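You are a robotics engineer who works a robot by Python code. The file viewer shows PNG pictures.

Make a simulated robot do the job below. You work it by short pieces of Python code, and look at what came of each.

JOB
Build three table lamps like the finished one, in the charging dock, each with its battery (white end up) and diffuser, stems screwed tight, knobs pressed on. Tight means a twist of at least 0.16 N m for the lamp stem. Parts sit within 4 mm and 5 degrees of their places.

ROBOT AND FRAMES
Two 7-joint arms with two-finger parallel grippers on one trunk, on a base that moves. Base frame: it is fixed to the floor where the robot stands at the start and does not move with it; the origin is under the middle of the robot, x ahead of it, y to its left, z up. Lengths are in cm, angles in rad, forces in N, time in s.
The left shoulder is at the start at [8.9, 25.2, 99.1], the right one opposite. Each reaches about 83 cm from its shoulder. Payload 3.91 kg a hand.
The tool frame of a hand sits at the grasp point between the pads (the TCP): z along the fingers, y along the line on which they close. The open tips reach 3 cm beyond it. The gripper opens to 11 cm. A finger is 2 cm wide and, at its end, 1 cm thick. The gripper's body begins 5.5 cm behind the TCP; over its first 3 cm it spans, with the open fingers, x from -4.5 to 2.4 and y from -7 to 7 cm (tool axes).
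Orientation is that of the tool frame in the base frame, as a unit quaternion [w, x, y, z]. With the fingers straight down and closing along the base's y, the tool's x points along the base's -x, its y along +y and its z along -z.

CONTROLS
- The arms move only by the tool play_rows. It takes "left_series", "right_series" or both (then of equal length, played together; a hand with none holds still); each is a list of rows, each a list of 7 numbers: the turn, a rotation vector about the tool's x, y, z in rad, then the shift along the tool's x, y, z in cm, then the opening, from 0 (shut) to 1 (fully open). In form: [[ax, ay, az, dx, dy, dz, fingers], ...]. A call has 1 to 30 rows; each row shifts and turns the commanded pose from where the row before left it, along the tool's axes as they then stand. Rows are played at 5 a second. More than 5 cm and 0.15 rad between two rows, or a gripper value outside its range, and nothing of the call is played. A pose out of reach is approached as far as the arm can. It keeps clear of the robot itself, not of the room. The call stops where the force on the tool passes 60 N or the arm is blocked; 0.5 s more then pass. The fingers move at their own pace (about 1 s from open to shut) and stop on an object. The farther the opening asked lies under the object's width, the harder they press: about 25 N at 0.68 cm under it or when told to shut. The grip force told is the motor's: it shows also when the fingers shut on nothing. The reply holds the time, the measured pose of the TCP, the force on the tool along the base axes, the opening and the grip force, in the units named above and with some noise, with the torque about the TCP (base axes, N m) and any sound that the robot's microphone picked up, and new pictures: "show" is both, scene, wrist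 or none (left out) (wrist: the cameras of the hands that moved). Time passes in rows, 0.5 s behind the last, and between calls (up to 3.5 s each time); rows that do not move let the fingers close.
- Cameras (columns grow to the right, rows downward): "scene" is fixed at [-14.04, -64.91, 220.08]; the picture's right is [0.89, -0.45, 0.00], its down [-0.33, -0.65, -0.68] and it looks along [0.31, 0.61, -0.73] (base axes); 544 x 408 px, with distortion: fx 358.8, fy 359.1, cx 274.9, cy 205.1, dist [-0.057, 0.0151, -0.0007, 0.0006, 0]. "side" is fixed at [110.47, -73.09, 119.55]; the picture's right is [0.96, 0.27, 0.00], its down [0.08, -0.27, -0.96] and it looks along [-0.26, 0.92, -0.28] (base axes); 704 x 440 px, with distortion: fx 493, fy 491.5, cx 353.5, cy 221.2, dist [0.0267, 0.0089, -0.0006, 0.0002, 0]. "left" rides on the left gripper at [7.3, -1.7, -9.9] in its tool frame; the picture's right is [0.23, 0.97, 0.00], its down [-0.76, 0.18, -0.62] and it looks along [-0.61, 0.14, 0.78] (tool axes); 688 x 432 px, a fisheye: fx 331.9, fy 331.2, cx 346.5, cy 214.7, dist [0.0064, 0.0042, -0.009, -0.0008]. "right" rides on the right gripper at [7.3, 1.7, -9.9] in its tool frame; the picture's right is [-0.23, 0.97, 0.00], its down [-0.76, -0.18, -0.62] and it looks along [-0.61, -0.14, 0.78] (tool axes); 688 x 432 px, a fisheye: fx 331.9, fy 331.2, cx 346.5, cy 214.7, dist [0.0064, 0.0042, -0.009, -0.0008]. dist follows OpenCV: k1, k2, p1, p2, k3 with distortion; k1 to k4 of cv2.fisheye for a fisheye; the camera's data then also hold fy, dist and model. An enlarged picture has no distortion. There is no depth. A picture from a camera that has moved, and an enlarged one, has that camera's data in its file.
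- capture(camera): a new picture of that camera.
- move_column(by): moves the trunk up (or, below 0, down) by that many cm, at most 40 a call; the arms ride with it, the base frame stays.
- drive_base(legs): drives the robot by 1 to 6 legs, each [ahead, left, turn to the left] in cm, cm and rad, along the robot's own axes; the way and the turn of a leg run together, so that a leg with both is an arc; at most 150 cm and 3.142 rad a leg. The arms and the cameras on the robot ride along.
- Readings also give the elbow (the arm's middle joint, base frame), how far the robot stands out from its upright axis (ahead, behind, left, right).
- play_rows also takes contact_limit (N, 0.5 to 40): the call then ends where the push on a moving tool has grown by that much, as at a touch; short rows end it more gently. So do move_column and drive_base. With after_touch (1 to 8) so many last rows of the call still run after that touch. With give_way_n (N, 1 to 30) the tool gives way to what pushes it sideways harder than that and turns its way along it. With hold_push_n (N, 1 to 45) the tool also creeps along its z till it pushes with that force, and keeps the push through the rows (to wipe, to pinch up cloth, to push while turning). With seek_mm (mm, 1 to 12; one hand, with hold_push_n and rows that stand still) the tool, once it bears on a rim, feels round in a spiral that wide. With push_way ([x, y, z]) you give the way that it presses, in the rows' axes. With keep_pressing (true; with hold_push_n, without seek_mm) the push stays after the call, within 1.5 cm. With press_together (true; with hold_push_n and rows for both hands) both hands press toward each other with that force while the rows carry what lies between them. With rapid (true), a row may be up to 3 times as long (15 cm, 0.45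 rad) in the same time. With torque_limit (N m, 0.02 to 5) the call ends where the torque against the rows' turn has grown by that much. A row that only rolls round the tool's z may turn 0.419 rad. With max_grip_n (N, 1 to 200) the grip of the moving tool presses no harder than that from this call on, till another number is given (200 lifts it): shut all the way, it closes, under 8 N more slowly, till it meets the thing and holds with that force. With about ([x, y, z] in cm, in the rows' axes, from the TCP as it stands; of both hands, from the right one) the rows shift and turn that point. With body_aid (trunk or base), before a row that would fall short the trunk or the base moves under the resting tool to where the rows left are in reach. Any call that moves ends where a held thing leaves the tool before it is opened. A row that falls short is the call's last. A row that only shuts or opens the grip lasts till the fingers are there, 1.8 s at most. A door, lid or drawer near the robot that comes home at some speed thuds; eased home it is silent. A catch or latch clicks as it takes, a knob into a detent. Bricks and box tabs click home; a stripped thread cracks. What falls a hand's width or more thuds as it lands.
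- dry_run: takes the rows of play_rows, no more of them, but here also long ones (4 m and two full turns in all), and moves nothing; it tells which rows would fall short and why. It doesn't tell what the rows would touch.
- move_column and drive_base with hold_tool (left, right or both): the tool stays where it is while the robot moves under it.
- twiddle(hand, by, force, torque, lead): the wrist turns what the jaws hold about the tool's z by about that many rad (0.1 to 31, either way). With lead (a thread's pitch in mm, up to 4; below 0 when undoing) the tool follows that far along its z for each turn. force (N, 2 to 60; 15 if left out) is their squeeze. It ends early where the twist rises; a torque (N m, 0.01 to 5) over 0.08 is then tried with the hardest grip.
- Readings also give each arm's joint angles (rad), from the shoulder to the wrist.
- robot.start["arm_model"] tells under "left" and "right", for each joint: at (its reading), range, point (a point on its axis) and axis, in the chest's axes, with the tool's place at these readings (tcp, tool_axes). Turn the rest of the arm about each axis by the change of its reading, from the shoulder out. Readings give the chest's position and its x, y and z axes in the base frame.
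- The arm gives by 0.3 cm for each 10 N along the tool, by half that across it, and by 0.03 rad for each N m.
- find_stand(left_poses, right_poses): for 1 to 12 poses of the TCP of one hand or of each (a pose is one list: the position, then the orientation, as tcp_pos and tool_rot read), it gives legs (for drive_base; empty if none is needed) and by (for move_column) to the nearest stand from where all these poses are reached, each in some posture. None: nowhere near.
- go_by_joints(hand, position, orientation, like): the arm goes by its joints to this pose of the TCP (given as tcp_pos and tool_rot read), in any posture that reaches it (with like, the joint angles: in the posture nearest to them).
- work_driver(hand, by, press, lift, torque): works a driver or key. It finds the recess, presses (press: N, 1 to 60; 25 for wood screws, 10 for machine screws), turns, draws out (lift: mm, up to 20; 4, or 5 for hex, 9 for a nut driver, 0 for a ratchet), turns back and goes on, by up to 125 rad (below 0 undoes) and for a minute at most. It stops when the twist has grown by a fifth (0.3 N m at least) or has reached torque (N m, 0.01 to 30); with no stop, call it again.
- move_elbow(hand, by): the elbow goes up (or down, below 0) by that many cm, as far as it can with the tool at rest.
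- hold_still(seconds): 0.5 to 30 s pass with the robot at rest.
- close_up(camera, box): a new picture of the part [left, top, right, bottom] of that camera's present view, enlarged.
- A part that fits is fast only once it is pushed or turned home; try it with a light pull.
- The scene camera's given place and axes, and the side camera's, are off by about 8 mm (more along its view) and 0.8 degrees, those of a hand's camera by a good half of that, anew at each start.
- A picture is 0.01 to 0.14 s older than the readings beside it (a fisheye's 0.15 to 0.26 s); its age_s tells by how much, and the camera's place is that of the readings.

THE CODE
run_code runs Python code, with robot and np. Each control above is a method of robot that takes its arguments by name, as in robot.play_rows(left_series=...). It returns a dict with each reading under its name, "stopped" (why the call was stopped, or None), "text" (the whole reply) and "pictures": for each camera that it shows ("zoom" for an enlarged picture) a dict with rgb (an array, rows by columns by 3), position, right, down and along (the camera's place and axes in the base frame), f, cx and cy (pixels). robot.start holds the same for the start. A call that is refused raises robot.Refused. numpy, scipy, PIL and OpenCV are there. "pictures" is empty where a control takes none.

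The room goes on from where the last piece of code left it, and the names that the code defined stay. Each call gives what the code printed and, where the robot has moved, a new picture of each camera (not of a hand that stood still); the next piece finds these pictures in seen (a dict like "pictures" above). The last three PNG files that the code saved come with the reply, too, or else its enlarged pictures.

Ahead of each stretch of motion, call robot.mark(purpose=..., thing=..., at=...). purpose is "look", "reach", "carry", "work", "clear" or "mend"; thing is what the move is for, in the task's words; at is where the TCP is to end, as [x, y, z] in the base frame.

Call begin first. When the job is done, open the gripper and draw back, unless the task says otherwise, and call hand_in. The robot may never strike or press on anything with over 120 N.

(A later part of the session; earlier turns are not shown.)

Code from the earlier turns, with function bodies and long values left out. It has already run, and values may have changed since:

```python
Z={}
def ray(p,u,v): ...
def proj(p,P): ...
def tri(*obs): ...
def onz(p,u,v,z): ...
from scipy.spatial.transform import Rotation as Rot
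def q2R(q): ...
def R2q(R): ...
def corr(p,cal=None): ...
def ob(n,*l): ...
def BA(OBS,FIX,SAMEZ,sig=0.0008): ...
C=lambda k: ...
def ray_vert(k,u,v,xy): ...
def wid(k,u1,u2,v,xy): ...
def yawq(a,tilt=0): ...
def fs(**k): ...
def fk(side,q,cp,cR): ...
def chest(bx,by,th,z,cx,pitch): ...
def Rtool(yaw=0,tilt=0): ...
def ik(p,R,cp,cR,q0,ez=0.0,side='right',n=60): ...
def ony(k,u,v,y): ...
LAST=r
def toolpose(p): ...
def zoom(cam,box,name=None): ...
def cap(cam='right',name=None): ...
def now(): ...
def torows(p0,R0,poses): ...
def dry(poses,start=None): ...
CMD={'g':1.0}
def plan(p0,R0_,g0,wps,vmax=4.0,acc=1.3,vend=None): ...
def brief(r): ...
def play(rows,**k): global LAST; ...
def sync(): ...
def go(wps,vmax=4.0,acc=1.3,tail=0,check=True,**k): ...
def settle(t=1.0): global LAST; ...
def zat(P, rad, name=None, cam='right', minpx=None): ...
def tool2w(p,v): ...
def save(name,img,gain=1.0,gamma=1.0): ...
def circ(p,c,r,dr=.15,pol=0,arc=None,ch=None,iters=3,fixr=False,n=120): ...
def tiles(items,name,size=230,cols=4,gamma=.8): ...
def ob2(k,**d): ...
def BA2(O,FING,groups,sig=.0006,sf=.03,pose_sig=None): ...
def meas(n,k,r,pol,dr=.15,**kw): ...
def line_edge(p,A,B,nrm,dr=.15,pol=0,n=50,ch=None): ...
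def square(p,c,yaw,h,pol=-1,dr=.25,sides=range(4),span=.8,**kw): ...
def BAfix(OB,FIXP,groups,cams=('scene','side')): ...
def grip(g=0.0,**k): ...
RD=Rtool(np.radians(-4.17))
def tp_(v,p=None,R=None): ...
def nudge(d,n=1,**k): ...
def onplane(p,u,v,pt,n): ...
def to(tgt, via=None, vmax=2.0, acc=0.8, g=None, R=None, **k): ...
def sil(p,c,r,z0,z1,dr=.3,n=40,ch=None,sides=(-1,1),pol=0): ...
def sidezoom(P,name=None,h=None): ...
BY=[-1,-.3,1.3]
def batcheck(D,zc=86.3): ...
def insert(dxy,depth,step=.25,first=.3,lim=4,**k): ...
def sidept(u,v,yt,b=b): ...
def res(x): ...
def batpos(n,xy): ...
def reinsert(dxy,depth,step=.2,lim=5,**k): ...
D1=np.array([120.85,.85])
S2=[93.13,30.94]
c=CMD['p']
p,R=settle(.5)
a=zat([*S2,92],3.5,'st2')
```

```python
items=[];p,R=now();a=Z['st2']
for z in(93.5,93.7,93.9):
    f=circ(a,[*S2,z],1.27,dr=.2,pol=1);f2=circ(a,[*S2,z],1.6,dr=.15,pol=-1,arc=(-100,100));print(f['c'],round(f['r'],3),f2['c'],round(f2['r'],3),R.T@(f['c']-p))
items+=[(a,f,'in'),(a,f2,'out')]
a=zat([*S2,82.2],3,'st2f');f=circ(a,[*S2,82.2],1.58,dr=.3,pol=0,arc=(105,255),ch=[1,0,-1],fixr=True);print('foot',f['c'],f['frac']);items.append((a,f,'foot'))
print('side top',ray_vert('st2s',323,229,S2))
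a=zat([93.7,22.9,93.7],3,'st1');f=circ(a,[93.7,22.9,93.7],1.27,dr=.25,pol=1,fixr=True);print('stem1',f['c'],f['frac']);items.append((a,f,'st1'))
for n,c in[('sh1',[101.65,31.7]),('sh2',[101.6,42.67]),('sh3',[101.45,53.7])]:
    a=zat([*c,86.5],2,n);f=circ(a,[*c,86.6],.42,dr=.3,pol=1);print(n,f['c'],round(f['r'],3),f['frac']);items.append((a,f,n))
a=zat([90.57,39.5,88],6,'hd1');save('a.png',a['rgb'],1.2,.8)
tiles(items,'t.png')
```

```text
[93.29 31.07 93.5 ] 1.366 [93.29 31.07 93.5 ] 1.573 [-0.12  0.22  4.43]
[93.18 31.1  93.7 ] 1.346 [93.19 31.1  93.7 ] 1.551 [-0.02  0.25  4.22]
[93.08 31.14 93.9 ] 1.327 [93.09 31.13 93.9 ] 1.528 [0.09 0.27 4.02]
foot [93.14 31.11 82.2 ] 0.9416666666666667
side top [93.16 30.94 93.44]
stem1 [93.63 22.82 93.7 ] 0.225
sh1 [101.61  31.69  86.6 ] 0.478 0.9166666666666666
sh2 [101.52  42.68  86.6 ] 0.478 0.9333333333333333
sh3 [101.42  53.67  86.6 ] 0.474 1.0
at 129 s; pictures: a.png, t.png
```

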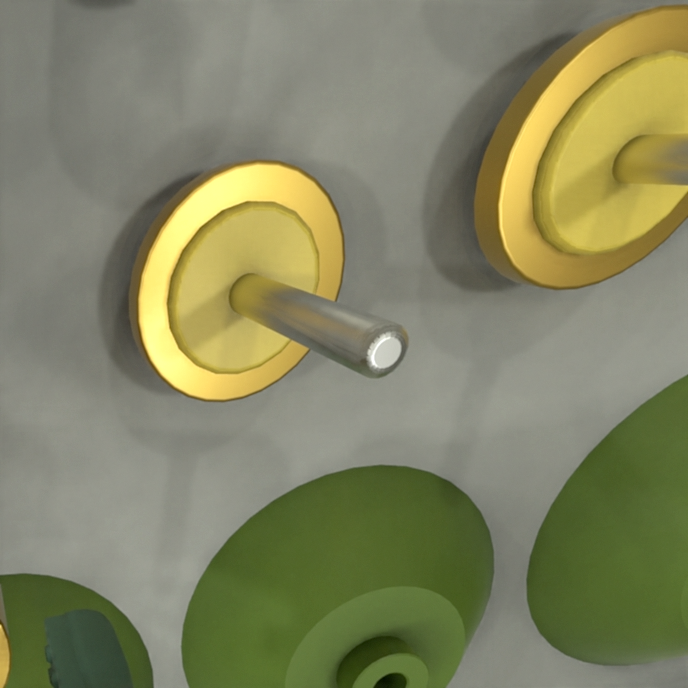

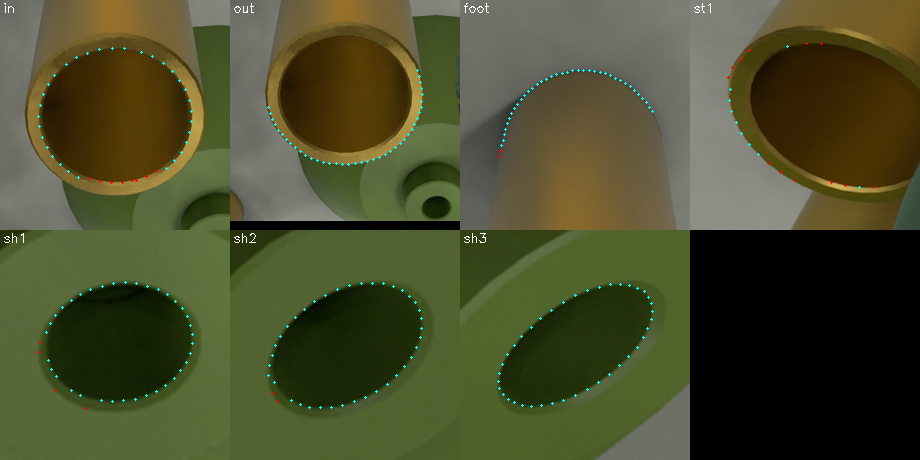

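```python
to([93.15,31.06,93.2],via=[[93.15,31.06,96]])
def stemtop(name='sg',zt=-.5):
    p,R=now();a=zat(p+R@[0,0,zt],2.6,name)
    f=circ(a,p+R@[0,0,zt],1.55,dr=.2,pol=-1,arc=(-75,75));print('top in tool',R.T@(f['c']-p),round(f['r'],3),f['frac']);save('a.png',a['rgb'],1.5,.8);tiles([(a,f,'top')],'t.png');return R.T@(f['c']-p)
p,R=now();print(p);h=stemtop(zt=p[2]-93.7)
```

```text
t 130.4 tcp [93.17, 31.28, 93.22] F [0.2, -0.3, -0.5] T [0.03, -0.01, -0.02] w 4.84 gf 0.0 elb [98.9, 1.84, 119.62] q [1.286, 1.26, -1.415, 1.902, 1.337, -1.351, 1.943] chest [41.6, 8.74, 125.29]
   >> right joints allow a turn about the tool's z of: [1.047, -4.887]
[93.16 31.21 93.24]
top in tool [ 0.16 -0.12 -0.46] 1.679 0.45
at 130 s; pictures: scene, right, side, a.png, t.png
```

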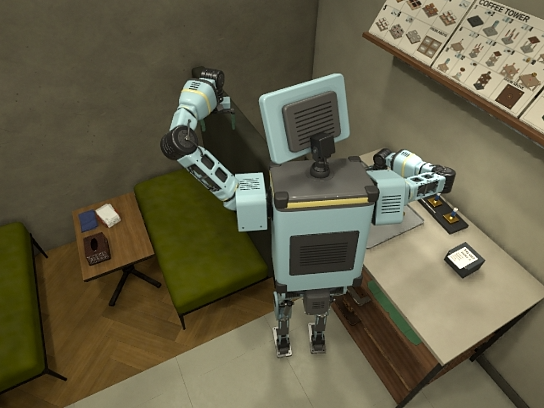

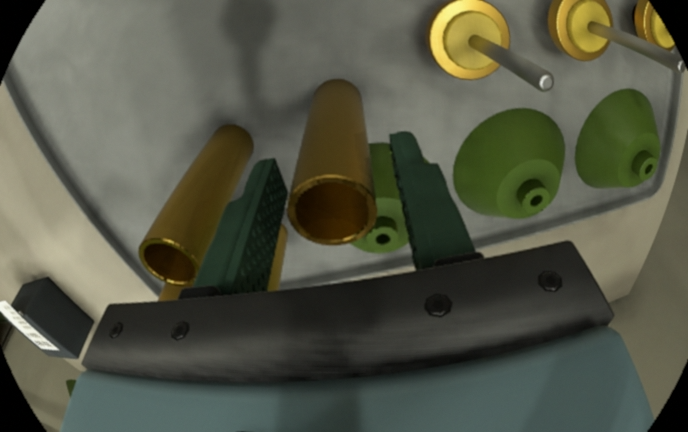

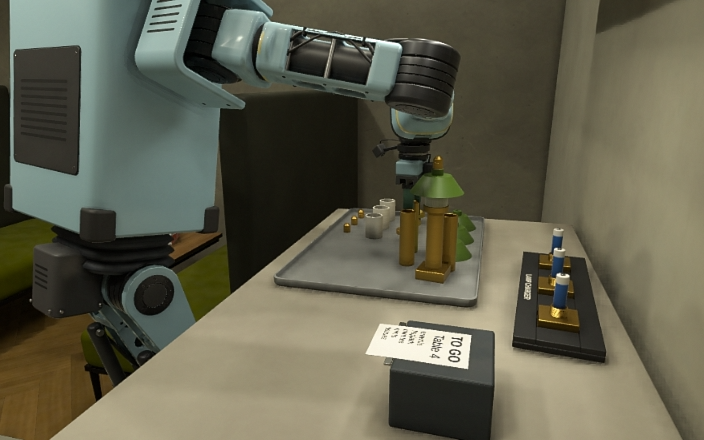

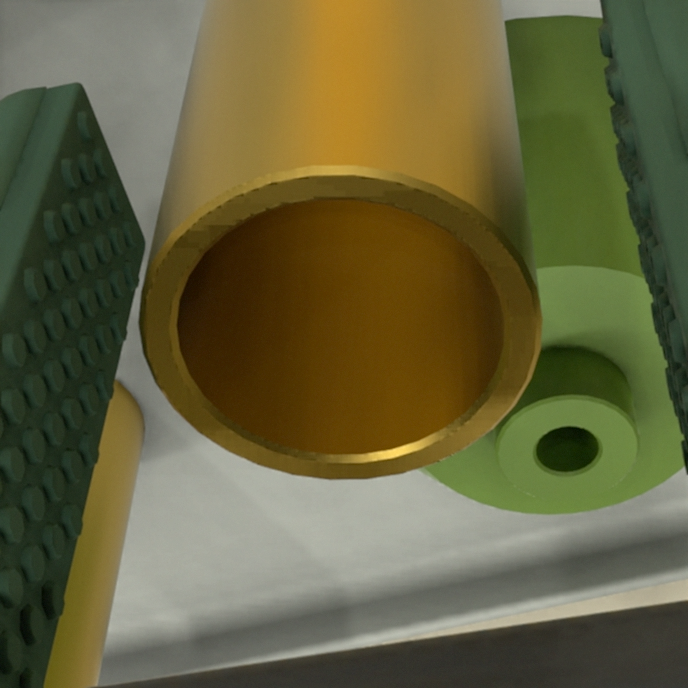

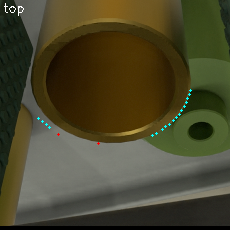

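```python
GO=[2,-1,-1]
p,R=now();a=Z['sg']
for z in(93.6,93.75,93.9):
    f=circ(a,[93.15,31.1,z],1.55,dr=.15,pol=-1,arc=(-100,100),ch=GO);f2=circ(a,[93.15,31.1,z],1.3,dr=.15,pol=1,arc=(90,270))
    print(z,R.T@(f['c']-p),round(f['r'],3),f['frac'],R.T@(f2['c']-p),round(f2['r'],3),f2['frac'])
b=zat([*S2,82.2],3,'st2f');f3=circ(b,[93.15,31.1,82.2],1.58,dr=.3,pol=-1,arc=(105,255),ch=GO,fixr=True);print('foot',R.T@(f3['c']-p),f3['frac'])
tiles([(a,f,'o'),(a,f2,'i'),(b,f3,'f')],'t.png',size=300)
```

```text
93.6 [ 0.02 -0.05 -0.36] 1.59 0.9416666666666667 [ 0.03 -0.05 -0.36] 1.292 0.8583333333333333
93.75 [ 0.13 -0.02 -0.51] 1.563 0.9416666666666667 [ 0.15 -0.02 -0.51] 1.271 0.8583333333333333
93.9 [ 0.25  0.01 -0.66] 1.537 0.9416666666666667 [ 0.26  0.01 -0.66] 1.25 0.8583333333333333
foot [ 0.13 -0.09 11.04] 0.9333333333333333
at 130 s; pictures: t.png
```

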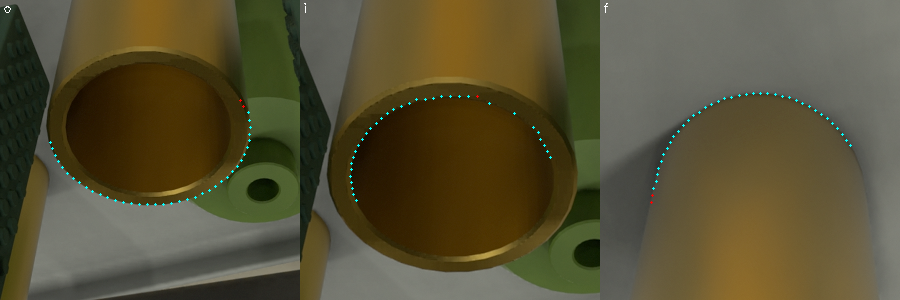

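```python
CMD['p']=CMD['p']+[-.12,0,0]
play([[0,0,0,.12,0,0,CMD['g']],[0,0,0,0,0,0,0]],max_grip_n=200);CMD['g']=0
assert 2.9<LAST['right_gripper_width']<3.3
D3=np.array([122.7,25.9])
robot.mark(purpose='carry',thing='lamp stem',at=[*D3,97.3])
c=CMD['p']
go([([c[0],c[1],97],),([96,32,103],),([108,32,106],),([119,28,107],),([*D3,105.5],),([*D3,103.3],)])
p,R=settle(.7)
a=zat([*D3,91],5,'i1');b=sidezoom([*D3,93],'i1s',h=58)
save('a.png',a['rgb'],1.3,.8);save('b.png',b['rgb'],1.3,.8)
```

```text
t 131.3 tcp [93.02, 31.13, 93.12] F [-0.1, -0.3, 0.5] T [-0.02, 0.02, 0.01] w 3.15 gf 24.9 elb [98.9, 1.84, 119.62] q [1.285, 1.26, -1.414, 1.908, 1.335, -1.351, 1.95] chest [41.6, 8.73, 125.29]
   >> right joints allow a turn about the tool's z of: [1.047, -4.887]
t 134.5 tcp [122.63, 25.82, 103.12] F [-0.3, -0.4, -1.8] T [-0.02, -0.01, -0.01] w 3.17 gf 25.1 elb [99.18, 5.93, 122.06] q [1.524, 1.166, -1.258, 0.775, 1.431, -1.573, 0.881] chest [41.76, 8.84, 125.24]
   >> right joints allow a turn about the tool's z of: [2.094, -3.84]
at [122.57  25.86 103.11] err [-0.13 -0.04 -0.19] rot err [ 0.17 -0.38 -0.06] F [-0.1, 0.7, -1.2] w 3.17
at 135 s; pictures: scene, right, side, a.png, b.png
```

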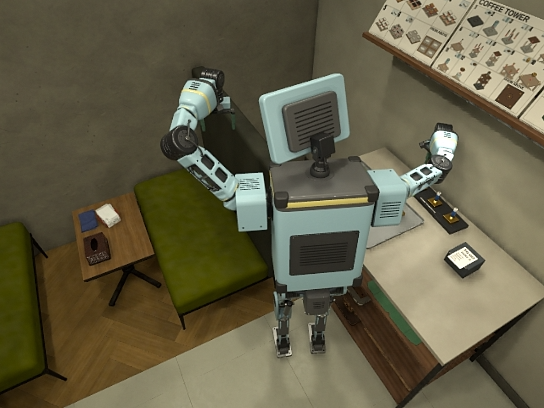

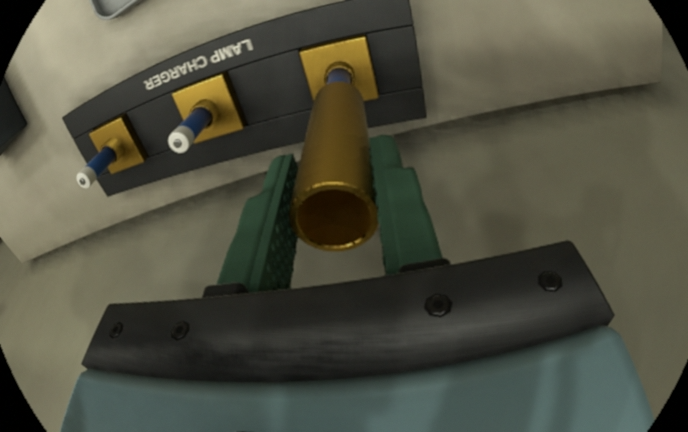

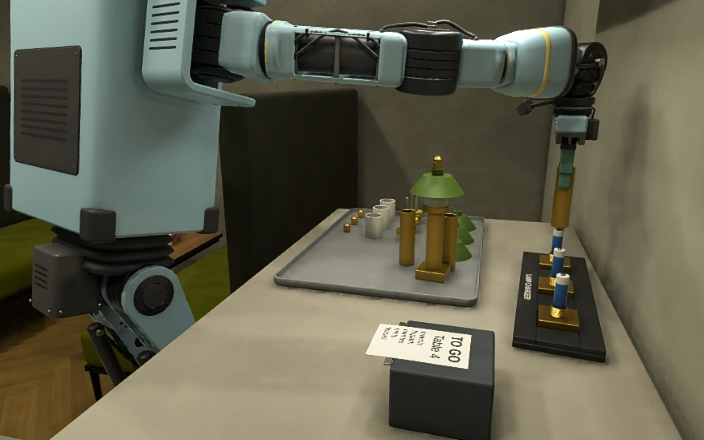

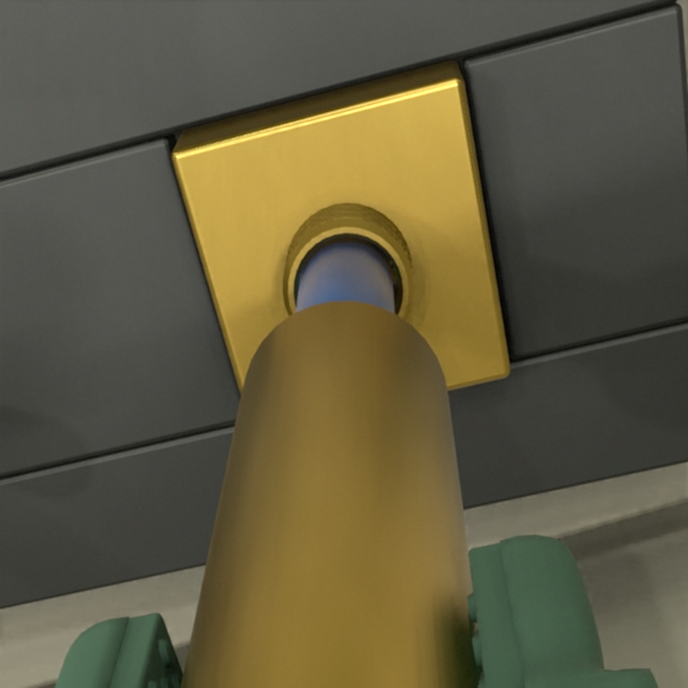

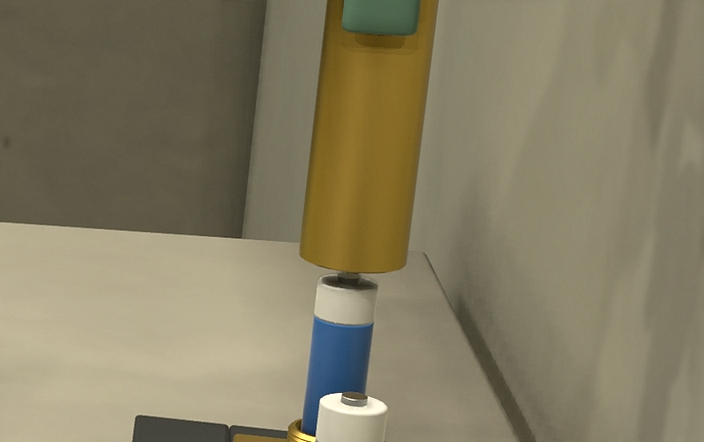

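```python
GB=[1,.3,-1.3]
def stemcheck(D,side=True,bat=True):
    p,R=now();zb=p[2]-10.98;a=zat([*D,(zb+86.3)/2],4,'i1');b=sidezoom([*D,zb+1],'i1s',h=58);c=p+R@[0,0,10.98]
    fn=circ(a,[*D,86.3],1.04,dr=.25,pol=1,arc=(110,250),fixr=True)
    fb=circ(a,c,1.56,dr=.25,pol=0,arc=(110,250),fixr=True)
    s2=sil(b,D,1.56,zb+.3,zb+6,dr=.4,ch=GB,pol=-1)
    print('hand: cup',fn['c'],fn['frac'],'stem',fb['c'],fb['frac'],'d',(fn['c']-fb['c'])[:2],'in tool',R.T@(fb['c']-p));print('side: stem',s2['off'],round(s2['r'],3),s2['frac'])
    it=[(a,fn,'cup'),(a,fb,'stem'),(b,s2,'stem')]
    if bat: s3=sil(b,D,.9,88.5,89.7,dr=.4,ch=BY,pol=-1);print('side: bat',s3['off'],s3['r']);it.append((b,s3,'bat'))
    tiles(it,'t.png');save('a.png',a['rgb'],1.3,.8);save('b.png',b['rgb'],1.3,.8)
stemcheck(D3)
```

```text
hand: cup [122.64  25.88  86.3 ] 1.0 stem [122.67  25.86  92.13] 0.725 d [-0.04  0.02] in tool [-0.03 -0.03 10.98]
side: stem [0.06 0.09] 1.575 0.9875
side: bat [0.02 0.01] 0.8863924970559052
at 135 s; pictures: t.png, a.png, b.png
```

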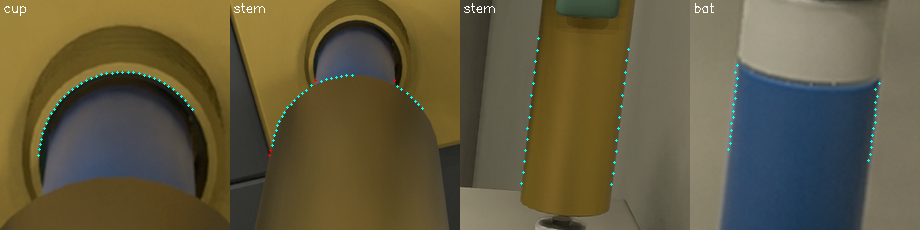

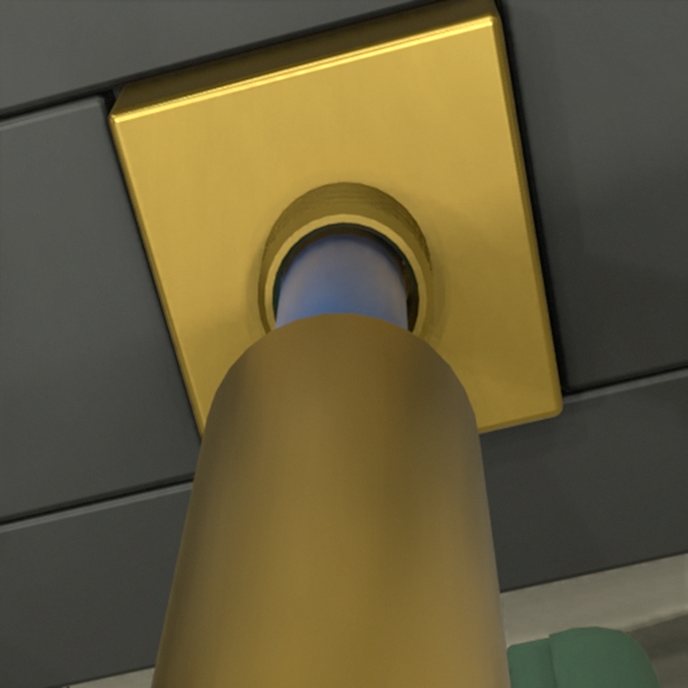

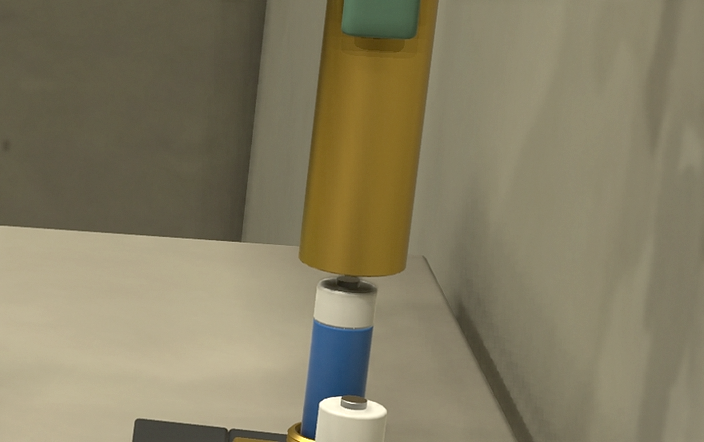

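```python
CMD['R']=Rot.from_rotvec(np.radians([.08,-.32,-.08])).as_matrix()@CMD['R']
c=CMD['p'];go([(c+[.02,.03,-5.35],RD)],vmax=1.0,acc=.5,contact_limit=4)
settle(.5);stemcheck(D3,bat=False)
```

```text
t 137.9 tcp [122.66, 25.86, 97.85] F [-0.4, 0.4, -2.2] T [0.04, -0.03, -0.01] w 3.17 gf 24.7 elb [98.39, 6.92, 120.05] q [1.417, 1.114, -1.244, 0.682, 1.461, -1.478, 0.836] chest [41.76, 8.85, 125.24]
   >> right joints allow a turn about the tool's z of: [2.094, -3.84]
at [122.63  25.83  97.93] err [-0.09 -0.1  -0.02] rot err [-0.11  0.22 -0.13] F [-0.6, -0.5, -0.9] w 3.17
hand: cup [122.55  25.79  86.3 ] 0.43333333333333335 stem [122.46  25.84  86.95] 0.5083333333333333 d [ 0.09 -0.06] in tool [ 0.13  0.03 10.98]
side: stem [0.02 0.1 ] 1.568 1.0
at 138 s; pictures: scene, right, side, t.png, a.png, b.png
```

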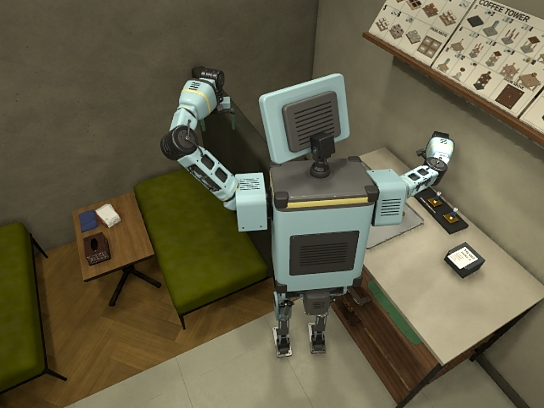

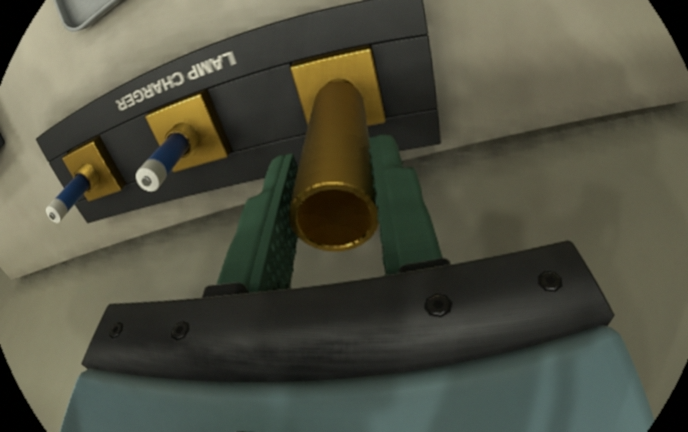

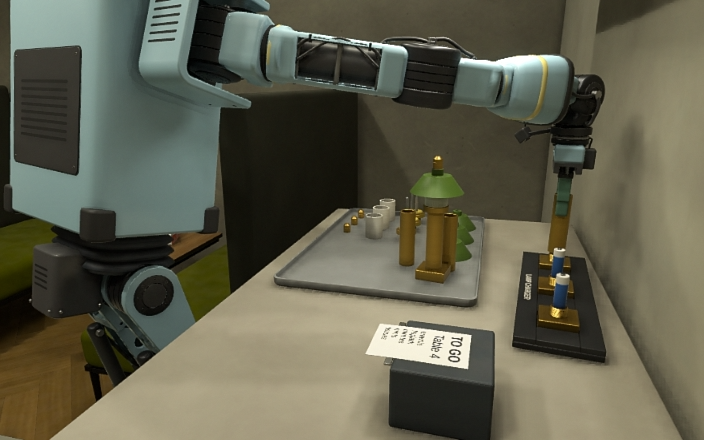

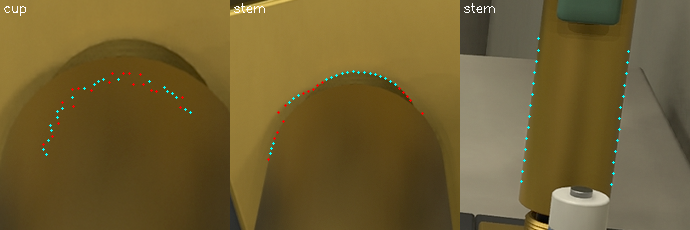

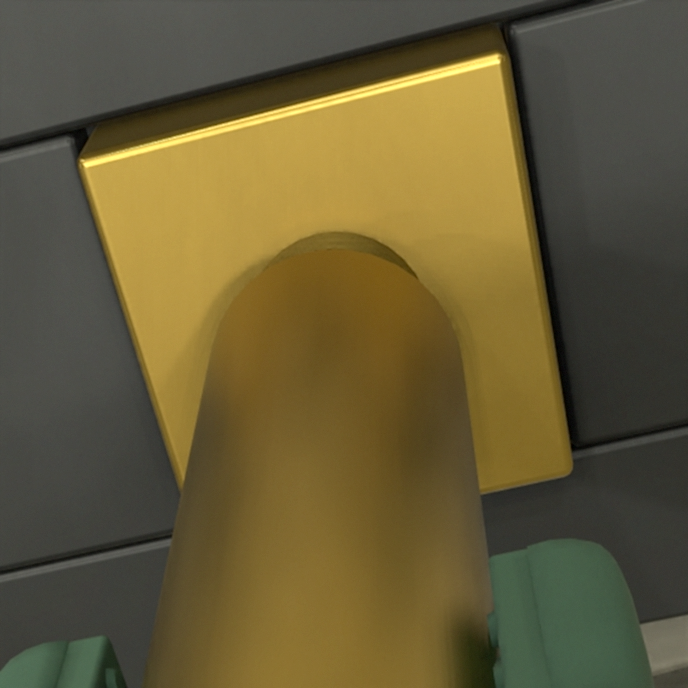

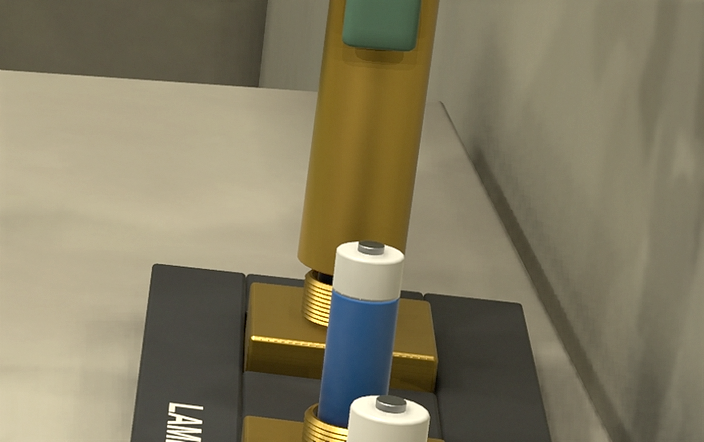

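```python
def baseoff(D,foot):
    p,R=now();a=zat([*D,85],4,'i1');g=square(a,[*D,84.85],np.radians(-4.2),2.73,sides=[1,2,3],span=.7,dr=.3)
    c=p+R@np.array(foot);print('base',g['c'],round(np.degrees(g['yaw']),1),round(g['h'],3),g['frac'],'foot',c,'d',(g['c']-c)[:2]);tiles([(a,g,'b')],'t.png',size=400);return (g['c']-c)[:2]
d=baseoff(D3,[-.03,-.03,10.98])
if np.abs(d).max()<.12:
    insert([0,0],2.4,first=.2,step=.2,lim=5);p,R=now();print(p,'foot z',p[2]-10.98)
    save('b.png',sidezoom([*D3,88],'i1s')['rgb'],1.3,.8)
```

```text
base [122.66  25.83  84.85] -3.9 2.775 0.8986486486486487 foot [122.62  25.77  86.95] d [0.04 0.06]
t 140.7 tcp [122.71, 25.79, 96.46] F [-1.1, -0.6, -1.6] T [0.04, 0.02, 0.0] w 3.15 gf 25.0 elb [98.46, 7.08, 120.13] q [1.436, 1.114, -1.333, 0.675, 1.52, -1.431, 0.834] chest [41.71, 8.74, 125.16]
   >> right joints allow a turn about the tool's z of: [2.094, -3.84] | stopped in row 9 (right hand): the force on the tool changed by as much as was asked; the commanded pose now lies on the row's line, as far along as the tool got
[122.72  25.84  96.46] foot z 85.47732496026602
at 141 s; pictures: scene, right, side, t.png, b.png
```

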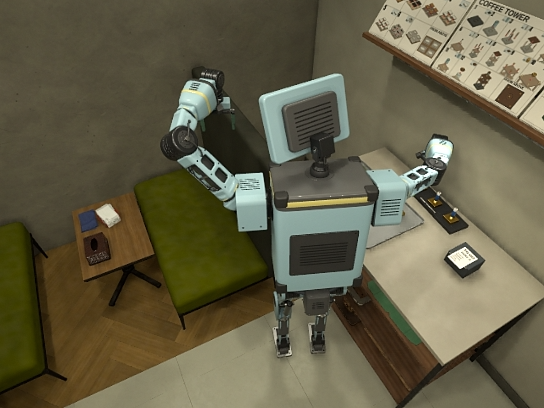

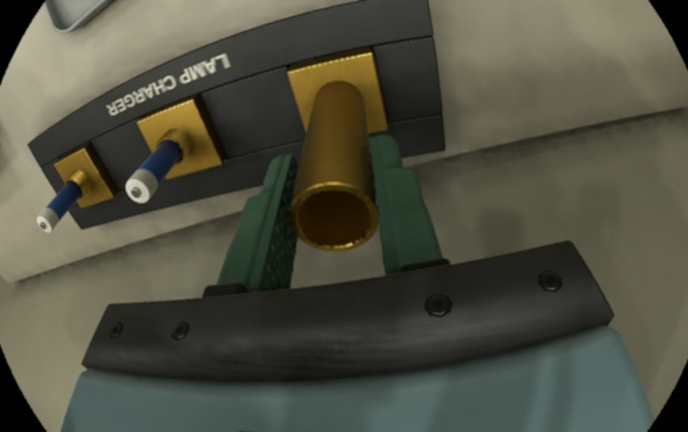

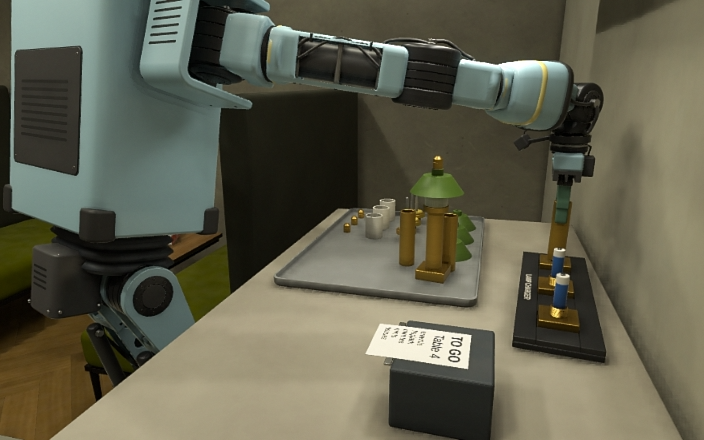

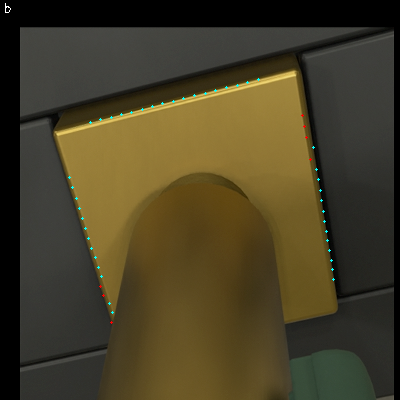

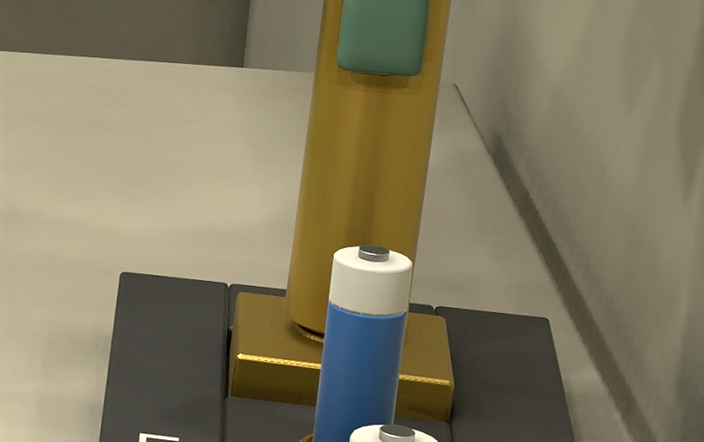

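```python
p,R=now();b=sidezoom([120,26,106],'cam',h=58);save('a.png',b['rgb'],1.5,.8)
b=sidezoom([*D3,85.3],'gap',h=22);save('b.png',b['rgb'],1.5,.8)
a=cap('right','full')
print('table back edge',[onz(C('full'),u,v,81.8) for u,v in[(500,143),(600,122),(150,247)]])
print('wall/floor corner',onz(C('c7'),395,262,0),onz(C('c4'),359,222,0))
for u,v in[(558,120),(543,218),(565,5)]:
    o,d=ray(C('side0'),u,v);print('corner',o+d*(157-o[1])/d[1])
```

```text
table back edge [array([130.7 ,  37.64,  81.8 ]), array([130.67,  48.65,  81.8 ]), array([132.39,  -0.47,  81.8 ])]
wall/floor corner [131.32 -50.55   0.  ] [130.61 157.57   0.  ]
corner [133.94 157.   102.86]
corner [132.17 157.    59.39]
corner [131.64 157.   147.93]
at 141 s; pictures: a.png, b.png
```

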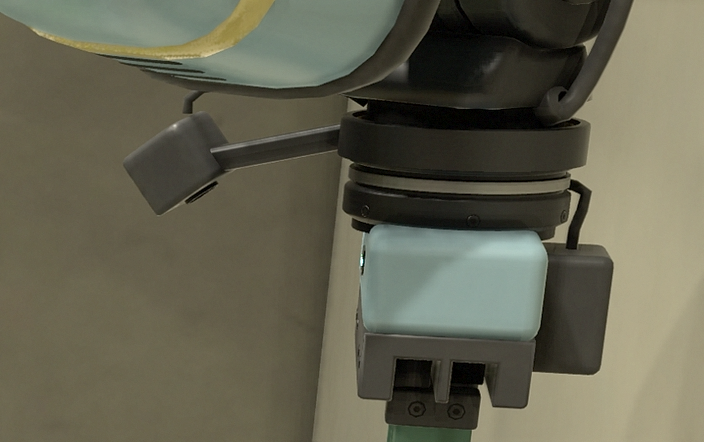

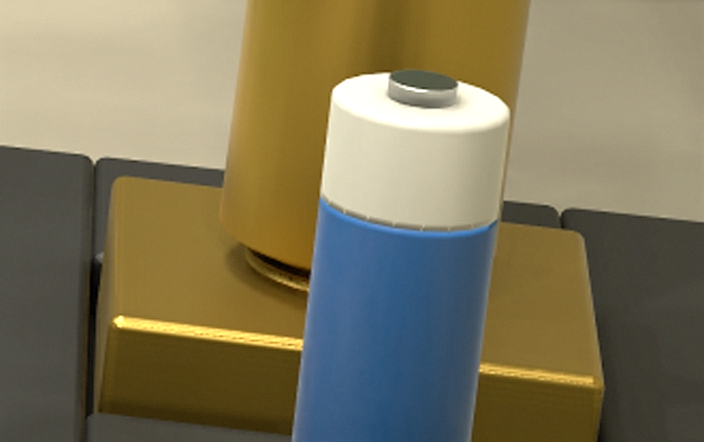

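```python
def yaw_of(R): return np.degrees(np.arctan2(-R[0,1],R[1,1]))
def tw(by,**k):
    global LAST
    r=robot.twiddle(hand='right',by=by,**k);LAST=r;brief(r);p,R=now();print('pose',p,'yaw',round(yaw_of(R),1));return r
robot.mark(purpose='work',thing='lamp stem',at=[122.7,25.85,96.0])
r=tw(1.5,lead=1.5,torque=.22)
b=sidezoom([*D3,85.3],'gap2',h=22);save('b.png',b['rgb'],1.5,.8)
```

```text
t 146.3 tcp [122.78, 25.81, 96.32] F [-0.5, -0.1, -0.7] T [-0.01, 0.02, 0.0] w 4.87 gf 0.0 elb [97.84, 7.7, 117.44] q [1.241, 1.066, -0.855, 0.674, 1.22, -1.539, 2.309] chest [41.73, 8.77, 125.14]
   >> fingers rolled: 1.501 | strokes: 2
pose [122.67  25.86  96.4 ] yaw -90.2
at 146 s; pictures: scene, right, side, b.png
```

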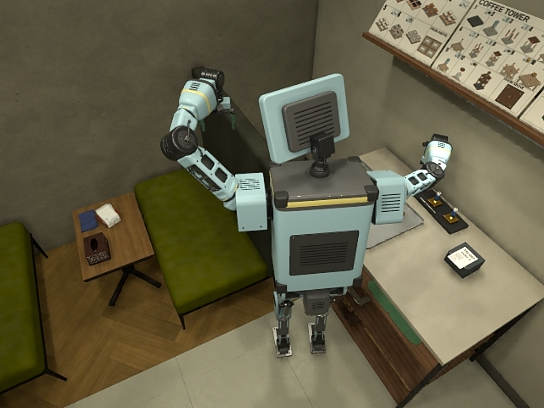

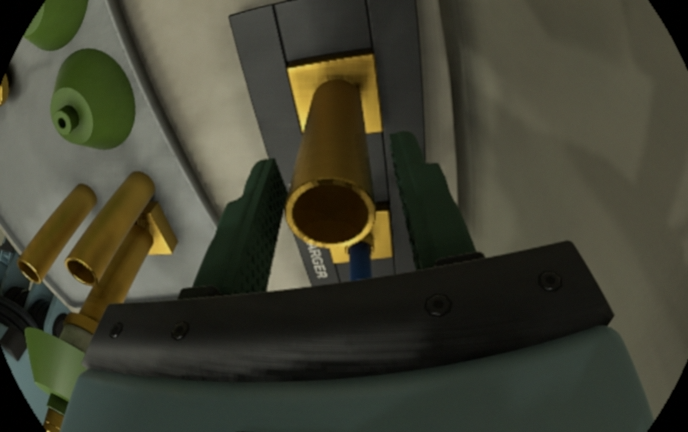

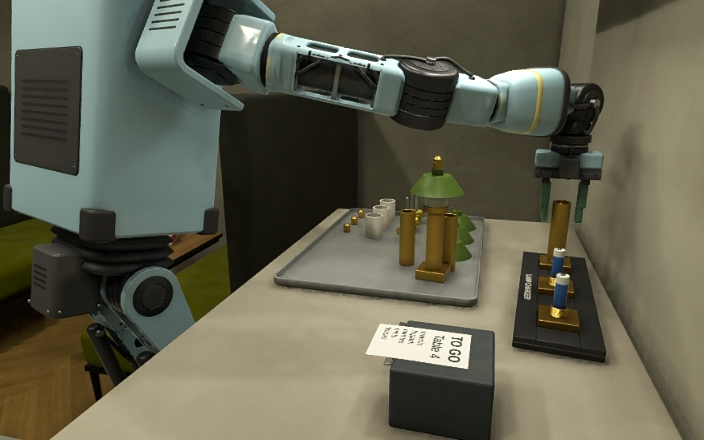

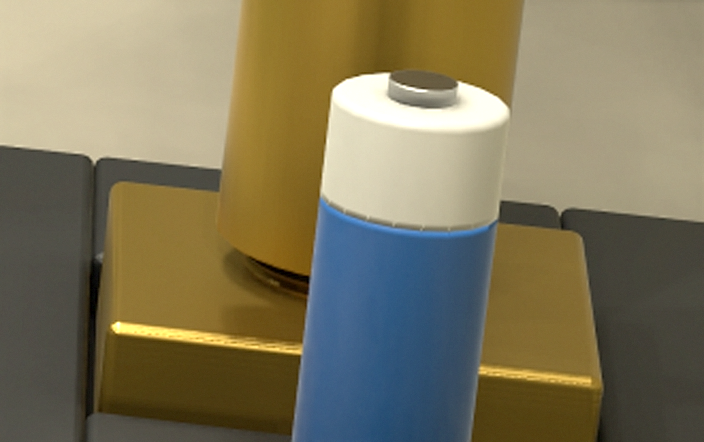

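```python
def stemtop(name='sg',zt=-.5,show=False):
    p,R=now();a=zat(p+R@[0,0,zt],2.6,name);y=yaw_of(R)
    f=circ(a,p+R@[0,0,zt],1.27,dr=.25,pol=1,arc=(y+95,y+265))
    zt2=(9.9-.38+zt)*1.273/f['r']-9.52
    f=circ(a,a['tp']+(C(name)['position']-a['tp'])+(f['c']-C(name)['position'])*(9.52+zt2)/(9.52+zt),1.273,dr=.12,pol=1,arc=(y+95,y+265))
    print('top in tool',R.T@(f['c']-p),'world',f['c'],round(f['r'],3),f['frac'])
    if show: tiles([(a,f,'top')],'t.png')
    return f['c']
def roll(ang,g=None,mx=.4,**k):
    n=1
    while True:
        kk=np.arange(n);v=np.minimum(np.minimum((kk+.8)*.17,(n-1-kk+.6)*.15),mx)
        if v.sum()>=abs(ang): break
        n+=1
    g=LAST['right_gripper_width']/11 if g is None else g
    return play([[0,0,float(x),0,0,0,float(g)] for x in v*ang/v.sum()],**k)
def rewind(to=115):
    y=yaw_of(now()[1]);return roll(-np.radians(to-y),g=.44)
def gap(D,name='gap'):
    b=sidezoom([*D,85.3],name,h=22);save('b.png',b['rgb'],1.5,.8)
stemtop()
rewind(115);stemtop(show=True)
r=tw(3.4,lead=1.5,torque=.22);stemtop();gap(D3)
```

```text
top in tool [ 0.41  0.   -1.02] world [122.67  26.27  97.42] 1.273 0.6666666666666666
t 149.2 tcp [122.81, 25.81, 96.37] F [-0.6, 0.2, -0.8] T [0.02, 0.0, 0.02] w 4.87 gf 0.1 elb [98.4, 7.41, 118.17] q [1.286, 1.082, -0.958, 0.67, 1.293, -1.518, -1.271] chest [41.63, 9.03, 125.07]
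   >> right joints allow a turn about the tool's z of: [4.189, -1.745]
top in tool [ 1.32  0.46 -2.35] world [123.05  24.29  98.87] 1.274 0.875
t 157.2 tcp [122.55, 26.07, 96.43] F [-0.9, 0.0, 0.1] T [-0.02, -0.03, 0.0] w 4.82 gf 0.0 elb [96.61, 9.21, 113.71] q [1.075, 0.911, -0.183, 0.682, 0.691, -1.698, 2.023] chest [41.79, 8.97, 125.13]
   >> fingers rolled: 3.403 | strokes: 2
pose [122.54  26.03  96.4 ] yaw -79.8
top in tool [ 0.27  0.16 -0.99] world [122.65  26.33  97.39] 1.273 0.8083333333333333
at 157 s; pictures: scene, right, side, t.png, b.png
```

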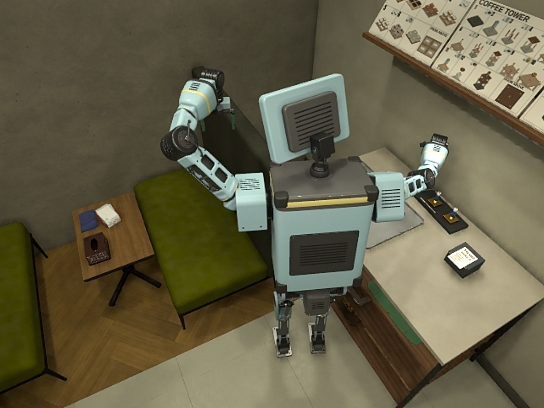

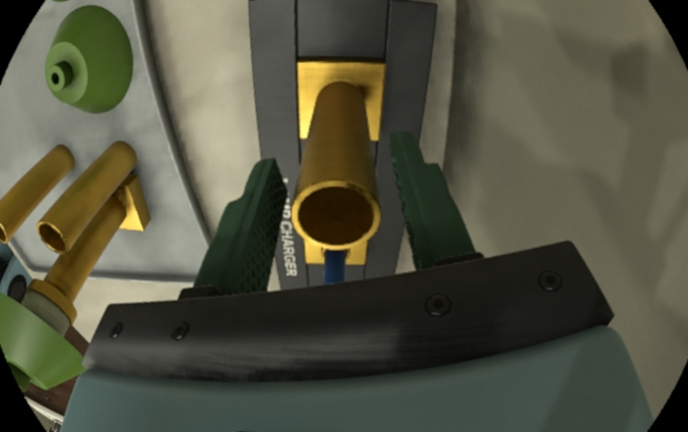

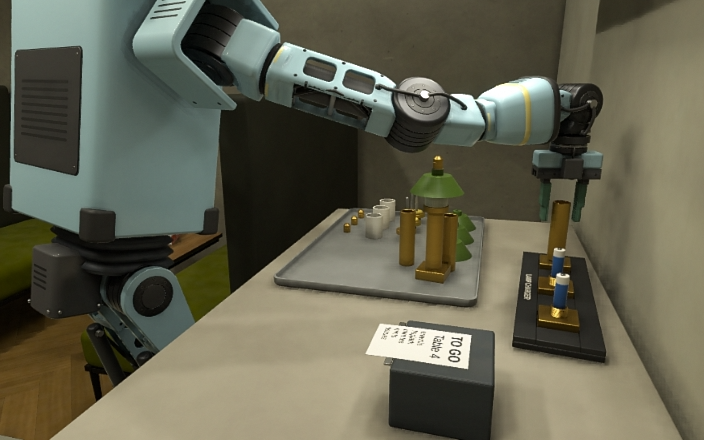

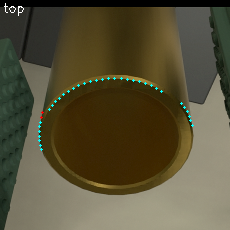

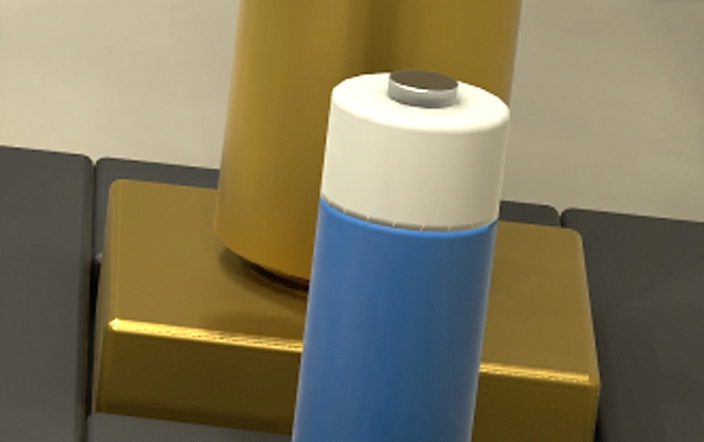

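```python
r=robot.move_elbow(hand='right',by=7);LAST=r;brief(r)
def rollrows(ang,g,lead=0,mx=.4):
    n=1
    while True:
        kk=np.arange(n);v=np.minimum(np.minimum((kk+.8)*.17,(n-1-kk+.6)*.15),mx)
        if v.sum()>=abs(ang): break
        n+=1
    return [[0,0,float(x),0,0,float(x*lead/2/np.pi),float(g)] for x in v*ang/v.sum()]
def stroke(back_to=115,fwd_to=-80,lim=.1,gn=9):
    y=yaw_of(now()[1])
    if y<back_to-20: play([[0,0,0,0,0,0,.41]]*(LAST['right_gripper_width']<4)+rollrows(-np.radians(back_to-y),.41)+[[0,0,0,0,0,0,0]],max_grip_n=gn);y=back_to
    r=play(rollrows(np.radians(y-fwd_to),0,lead=.15),torque_limit=lim,max_grip_n=gn);p,R=now();print('pose',p,'yaw',round(yaw_of(R),1));return r
r=stroke();gap(D3)
```

```text
t 159.7 tcp [122.54, 26.08, 96.39] F [0.1, 0.0, -1.0] T [-0.02, -0.01, 0.0] w 4.82 gf 0.1 elb [98.4, 7.57, 120.44] q [1.492, 1.117, -1.468, 0.677, 1.604, -1.4, 2.154] chest [41.77, 8.94, 125.17]
t 163.8 tcp [122.64, 25.9, 96.43] F [-0.1, -0.1, -0.7] T [0.04, 0.12, -0.02] w 3.17 gf 7.3 elb [98.77, 7.0, 120.37] q [1.468, 1.126, -1.419, 0.7, 1.571, -1.407, -1.232] chest [41.78, 8.92, 125.18]
   >> right joints allow a turn about the tool's z of: [4.189, -1.745]
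t 166.3 tcp [122.71, 26.07, 96.4] F [-0.6, -1.2, 0.4] T [-0.08, 0.09, 0.04] w 3.17 gf 7.3 elb [98.31, 7.7, 120.62] q [1.492, 1.107, -1.47, 0.66, 1.602, -1.403, 2.15] chest [41.61, 8.81, 125.11]
   >> right joints allow a turn about the tool's z of: [0.698, -5.061]
pose [122.56  26.11  96.36] yaw -80.0
at 166 s; pictures: scene, right, side, b.png
```

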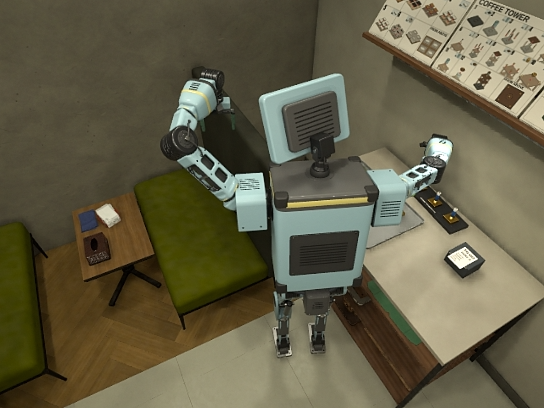

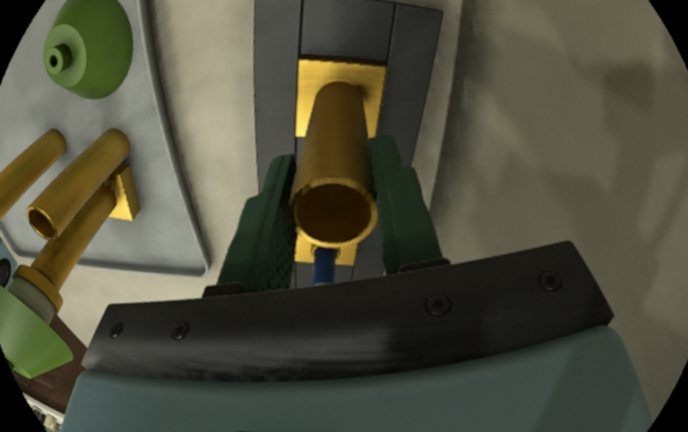

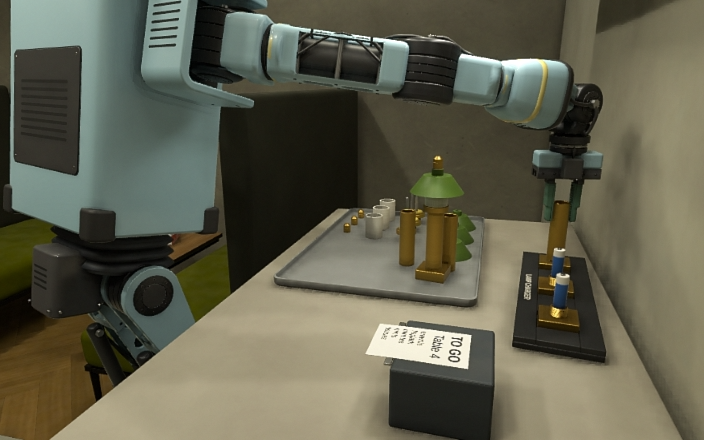

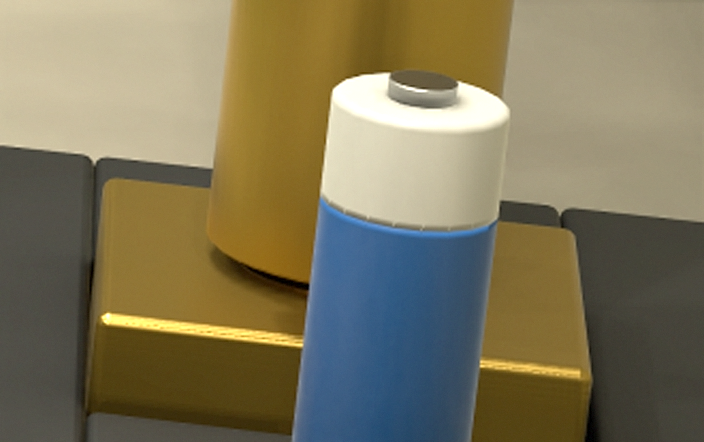

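```python
for i in range(3):
    r=stroke()
    if r['stopped']: break
gap(D3);LAST=robot.hold_still(seconds=.6);brief(LAST)
```

```text
t 170.9 tcp [122.48, 26.14, 96.47] F [0.7, -0.1, -0.2] T [0.01, 0.0, 0.01] w 3.12 gf 7.4 elb [98.89, 7.39, 120.43] q [1.478, 1.122, -1.438, 0.691, 1.588, -1.401, -1.243] chest [41.73, 8.81, 125.26]
   >> right joints allow a turn about the tool's z of: [4.189, -1.745]
t 173.5 tcp [122.67, 25.98, 96.23] F [-1.1, -2.4, 2.1] T [-0.07, 0.02, 0.04] w 3.1 gf 7.5 elb [98.54, 7.37, 120.54] q [1.497, 1.112, -1.48, 0.668, 1.609, -1.398, 2.155] chest [41.69, 8.79, 125.26]
   >> right joints allow a turn about the tool's z of: [0.698, -5.061]
pose [122.7   25.89  96.21] yaw -80.1
t 177.7 tcp [122.55, 25.99, 96.08] F [-0.3, 0.0, -0.5] T [-0.03, -0.04, -0.02] w 3.21 gf 7.5 elb [98.39, 7.17, 120.19] q [1.461, 1.112, -1.408, 0.675, 1.571, -1.408, -1.248] chest [41.71, 8.76, 125.3]
   >> right joints allow a turn about the tool's z of: [4.189, -1.745]
t 180.3 tcp [122.53, 25.94, 96.04] F [1.0, -1.4, -0.6] T [-0.04, -0.09, 0.01] w 3.21 gf 7.6 elb [98.7, 7.28, 120.74] q [1.487, 1.122, -1.466, 0.693, 1.6, -1.393, 2.166] chest [41.75, 8.79, 125.27]
   >> right joints allow a turn about the tool's z of: [0.698, -5.061]
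pose [122.52  26.    96.05] yaw -79.9
t 184.7 tcp [122.59, 26.01, 96.06] F [0.4, -2.5, 0.3] T [-0.07, 0.01, 0.03] w 3.08 gf 7.1 elb [98.64, 7.35, 120.15] q [1.48, 1.115, -1.433, 0.679, 1.581, -1.407, -1.246] chest [41.71, 8.91, 125.01]
   >> right joints allow a turn about the tool's z of: [4.189, -1.745]
t 187.3 tcp [122.58, 25.84, 96.19] F [1.8, -2.6, 1.5] T [-0.05, -0.05, 0.07] w 3.08 gf 6.4 elb [98.94, 7.08, 120.43] q [1.48, 1.114, -1.464, 0.677, 1.6, -1.393, 2.164] chest [41.68, 8.67, 125.16]
   >> right joints allow a turn about the tool's z of: [0.698, -5.061]
pose [122.5   25.93  96.07] yaw -80.2
t 187.9 tcp [122.58, 25.86, 96.19] F [1.4, -1.4, 1.1] T [-0.12, -0.05, 0.02] w 3.08 gf 7.6 elb [98.94, 7.08, 120.43] q [1.482, 1.114, -1.464, 0.677, 1.599, -1.393, 2.162] chest [41.69, 8.68, 125.16]
at 188 s; pictures: scene, side, b.png
```

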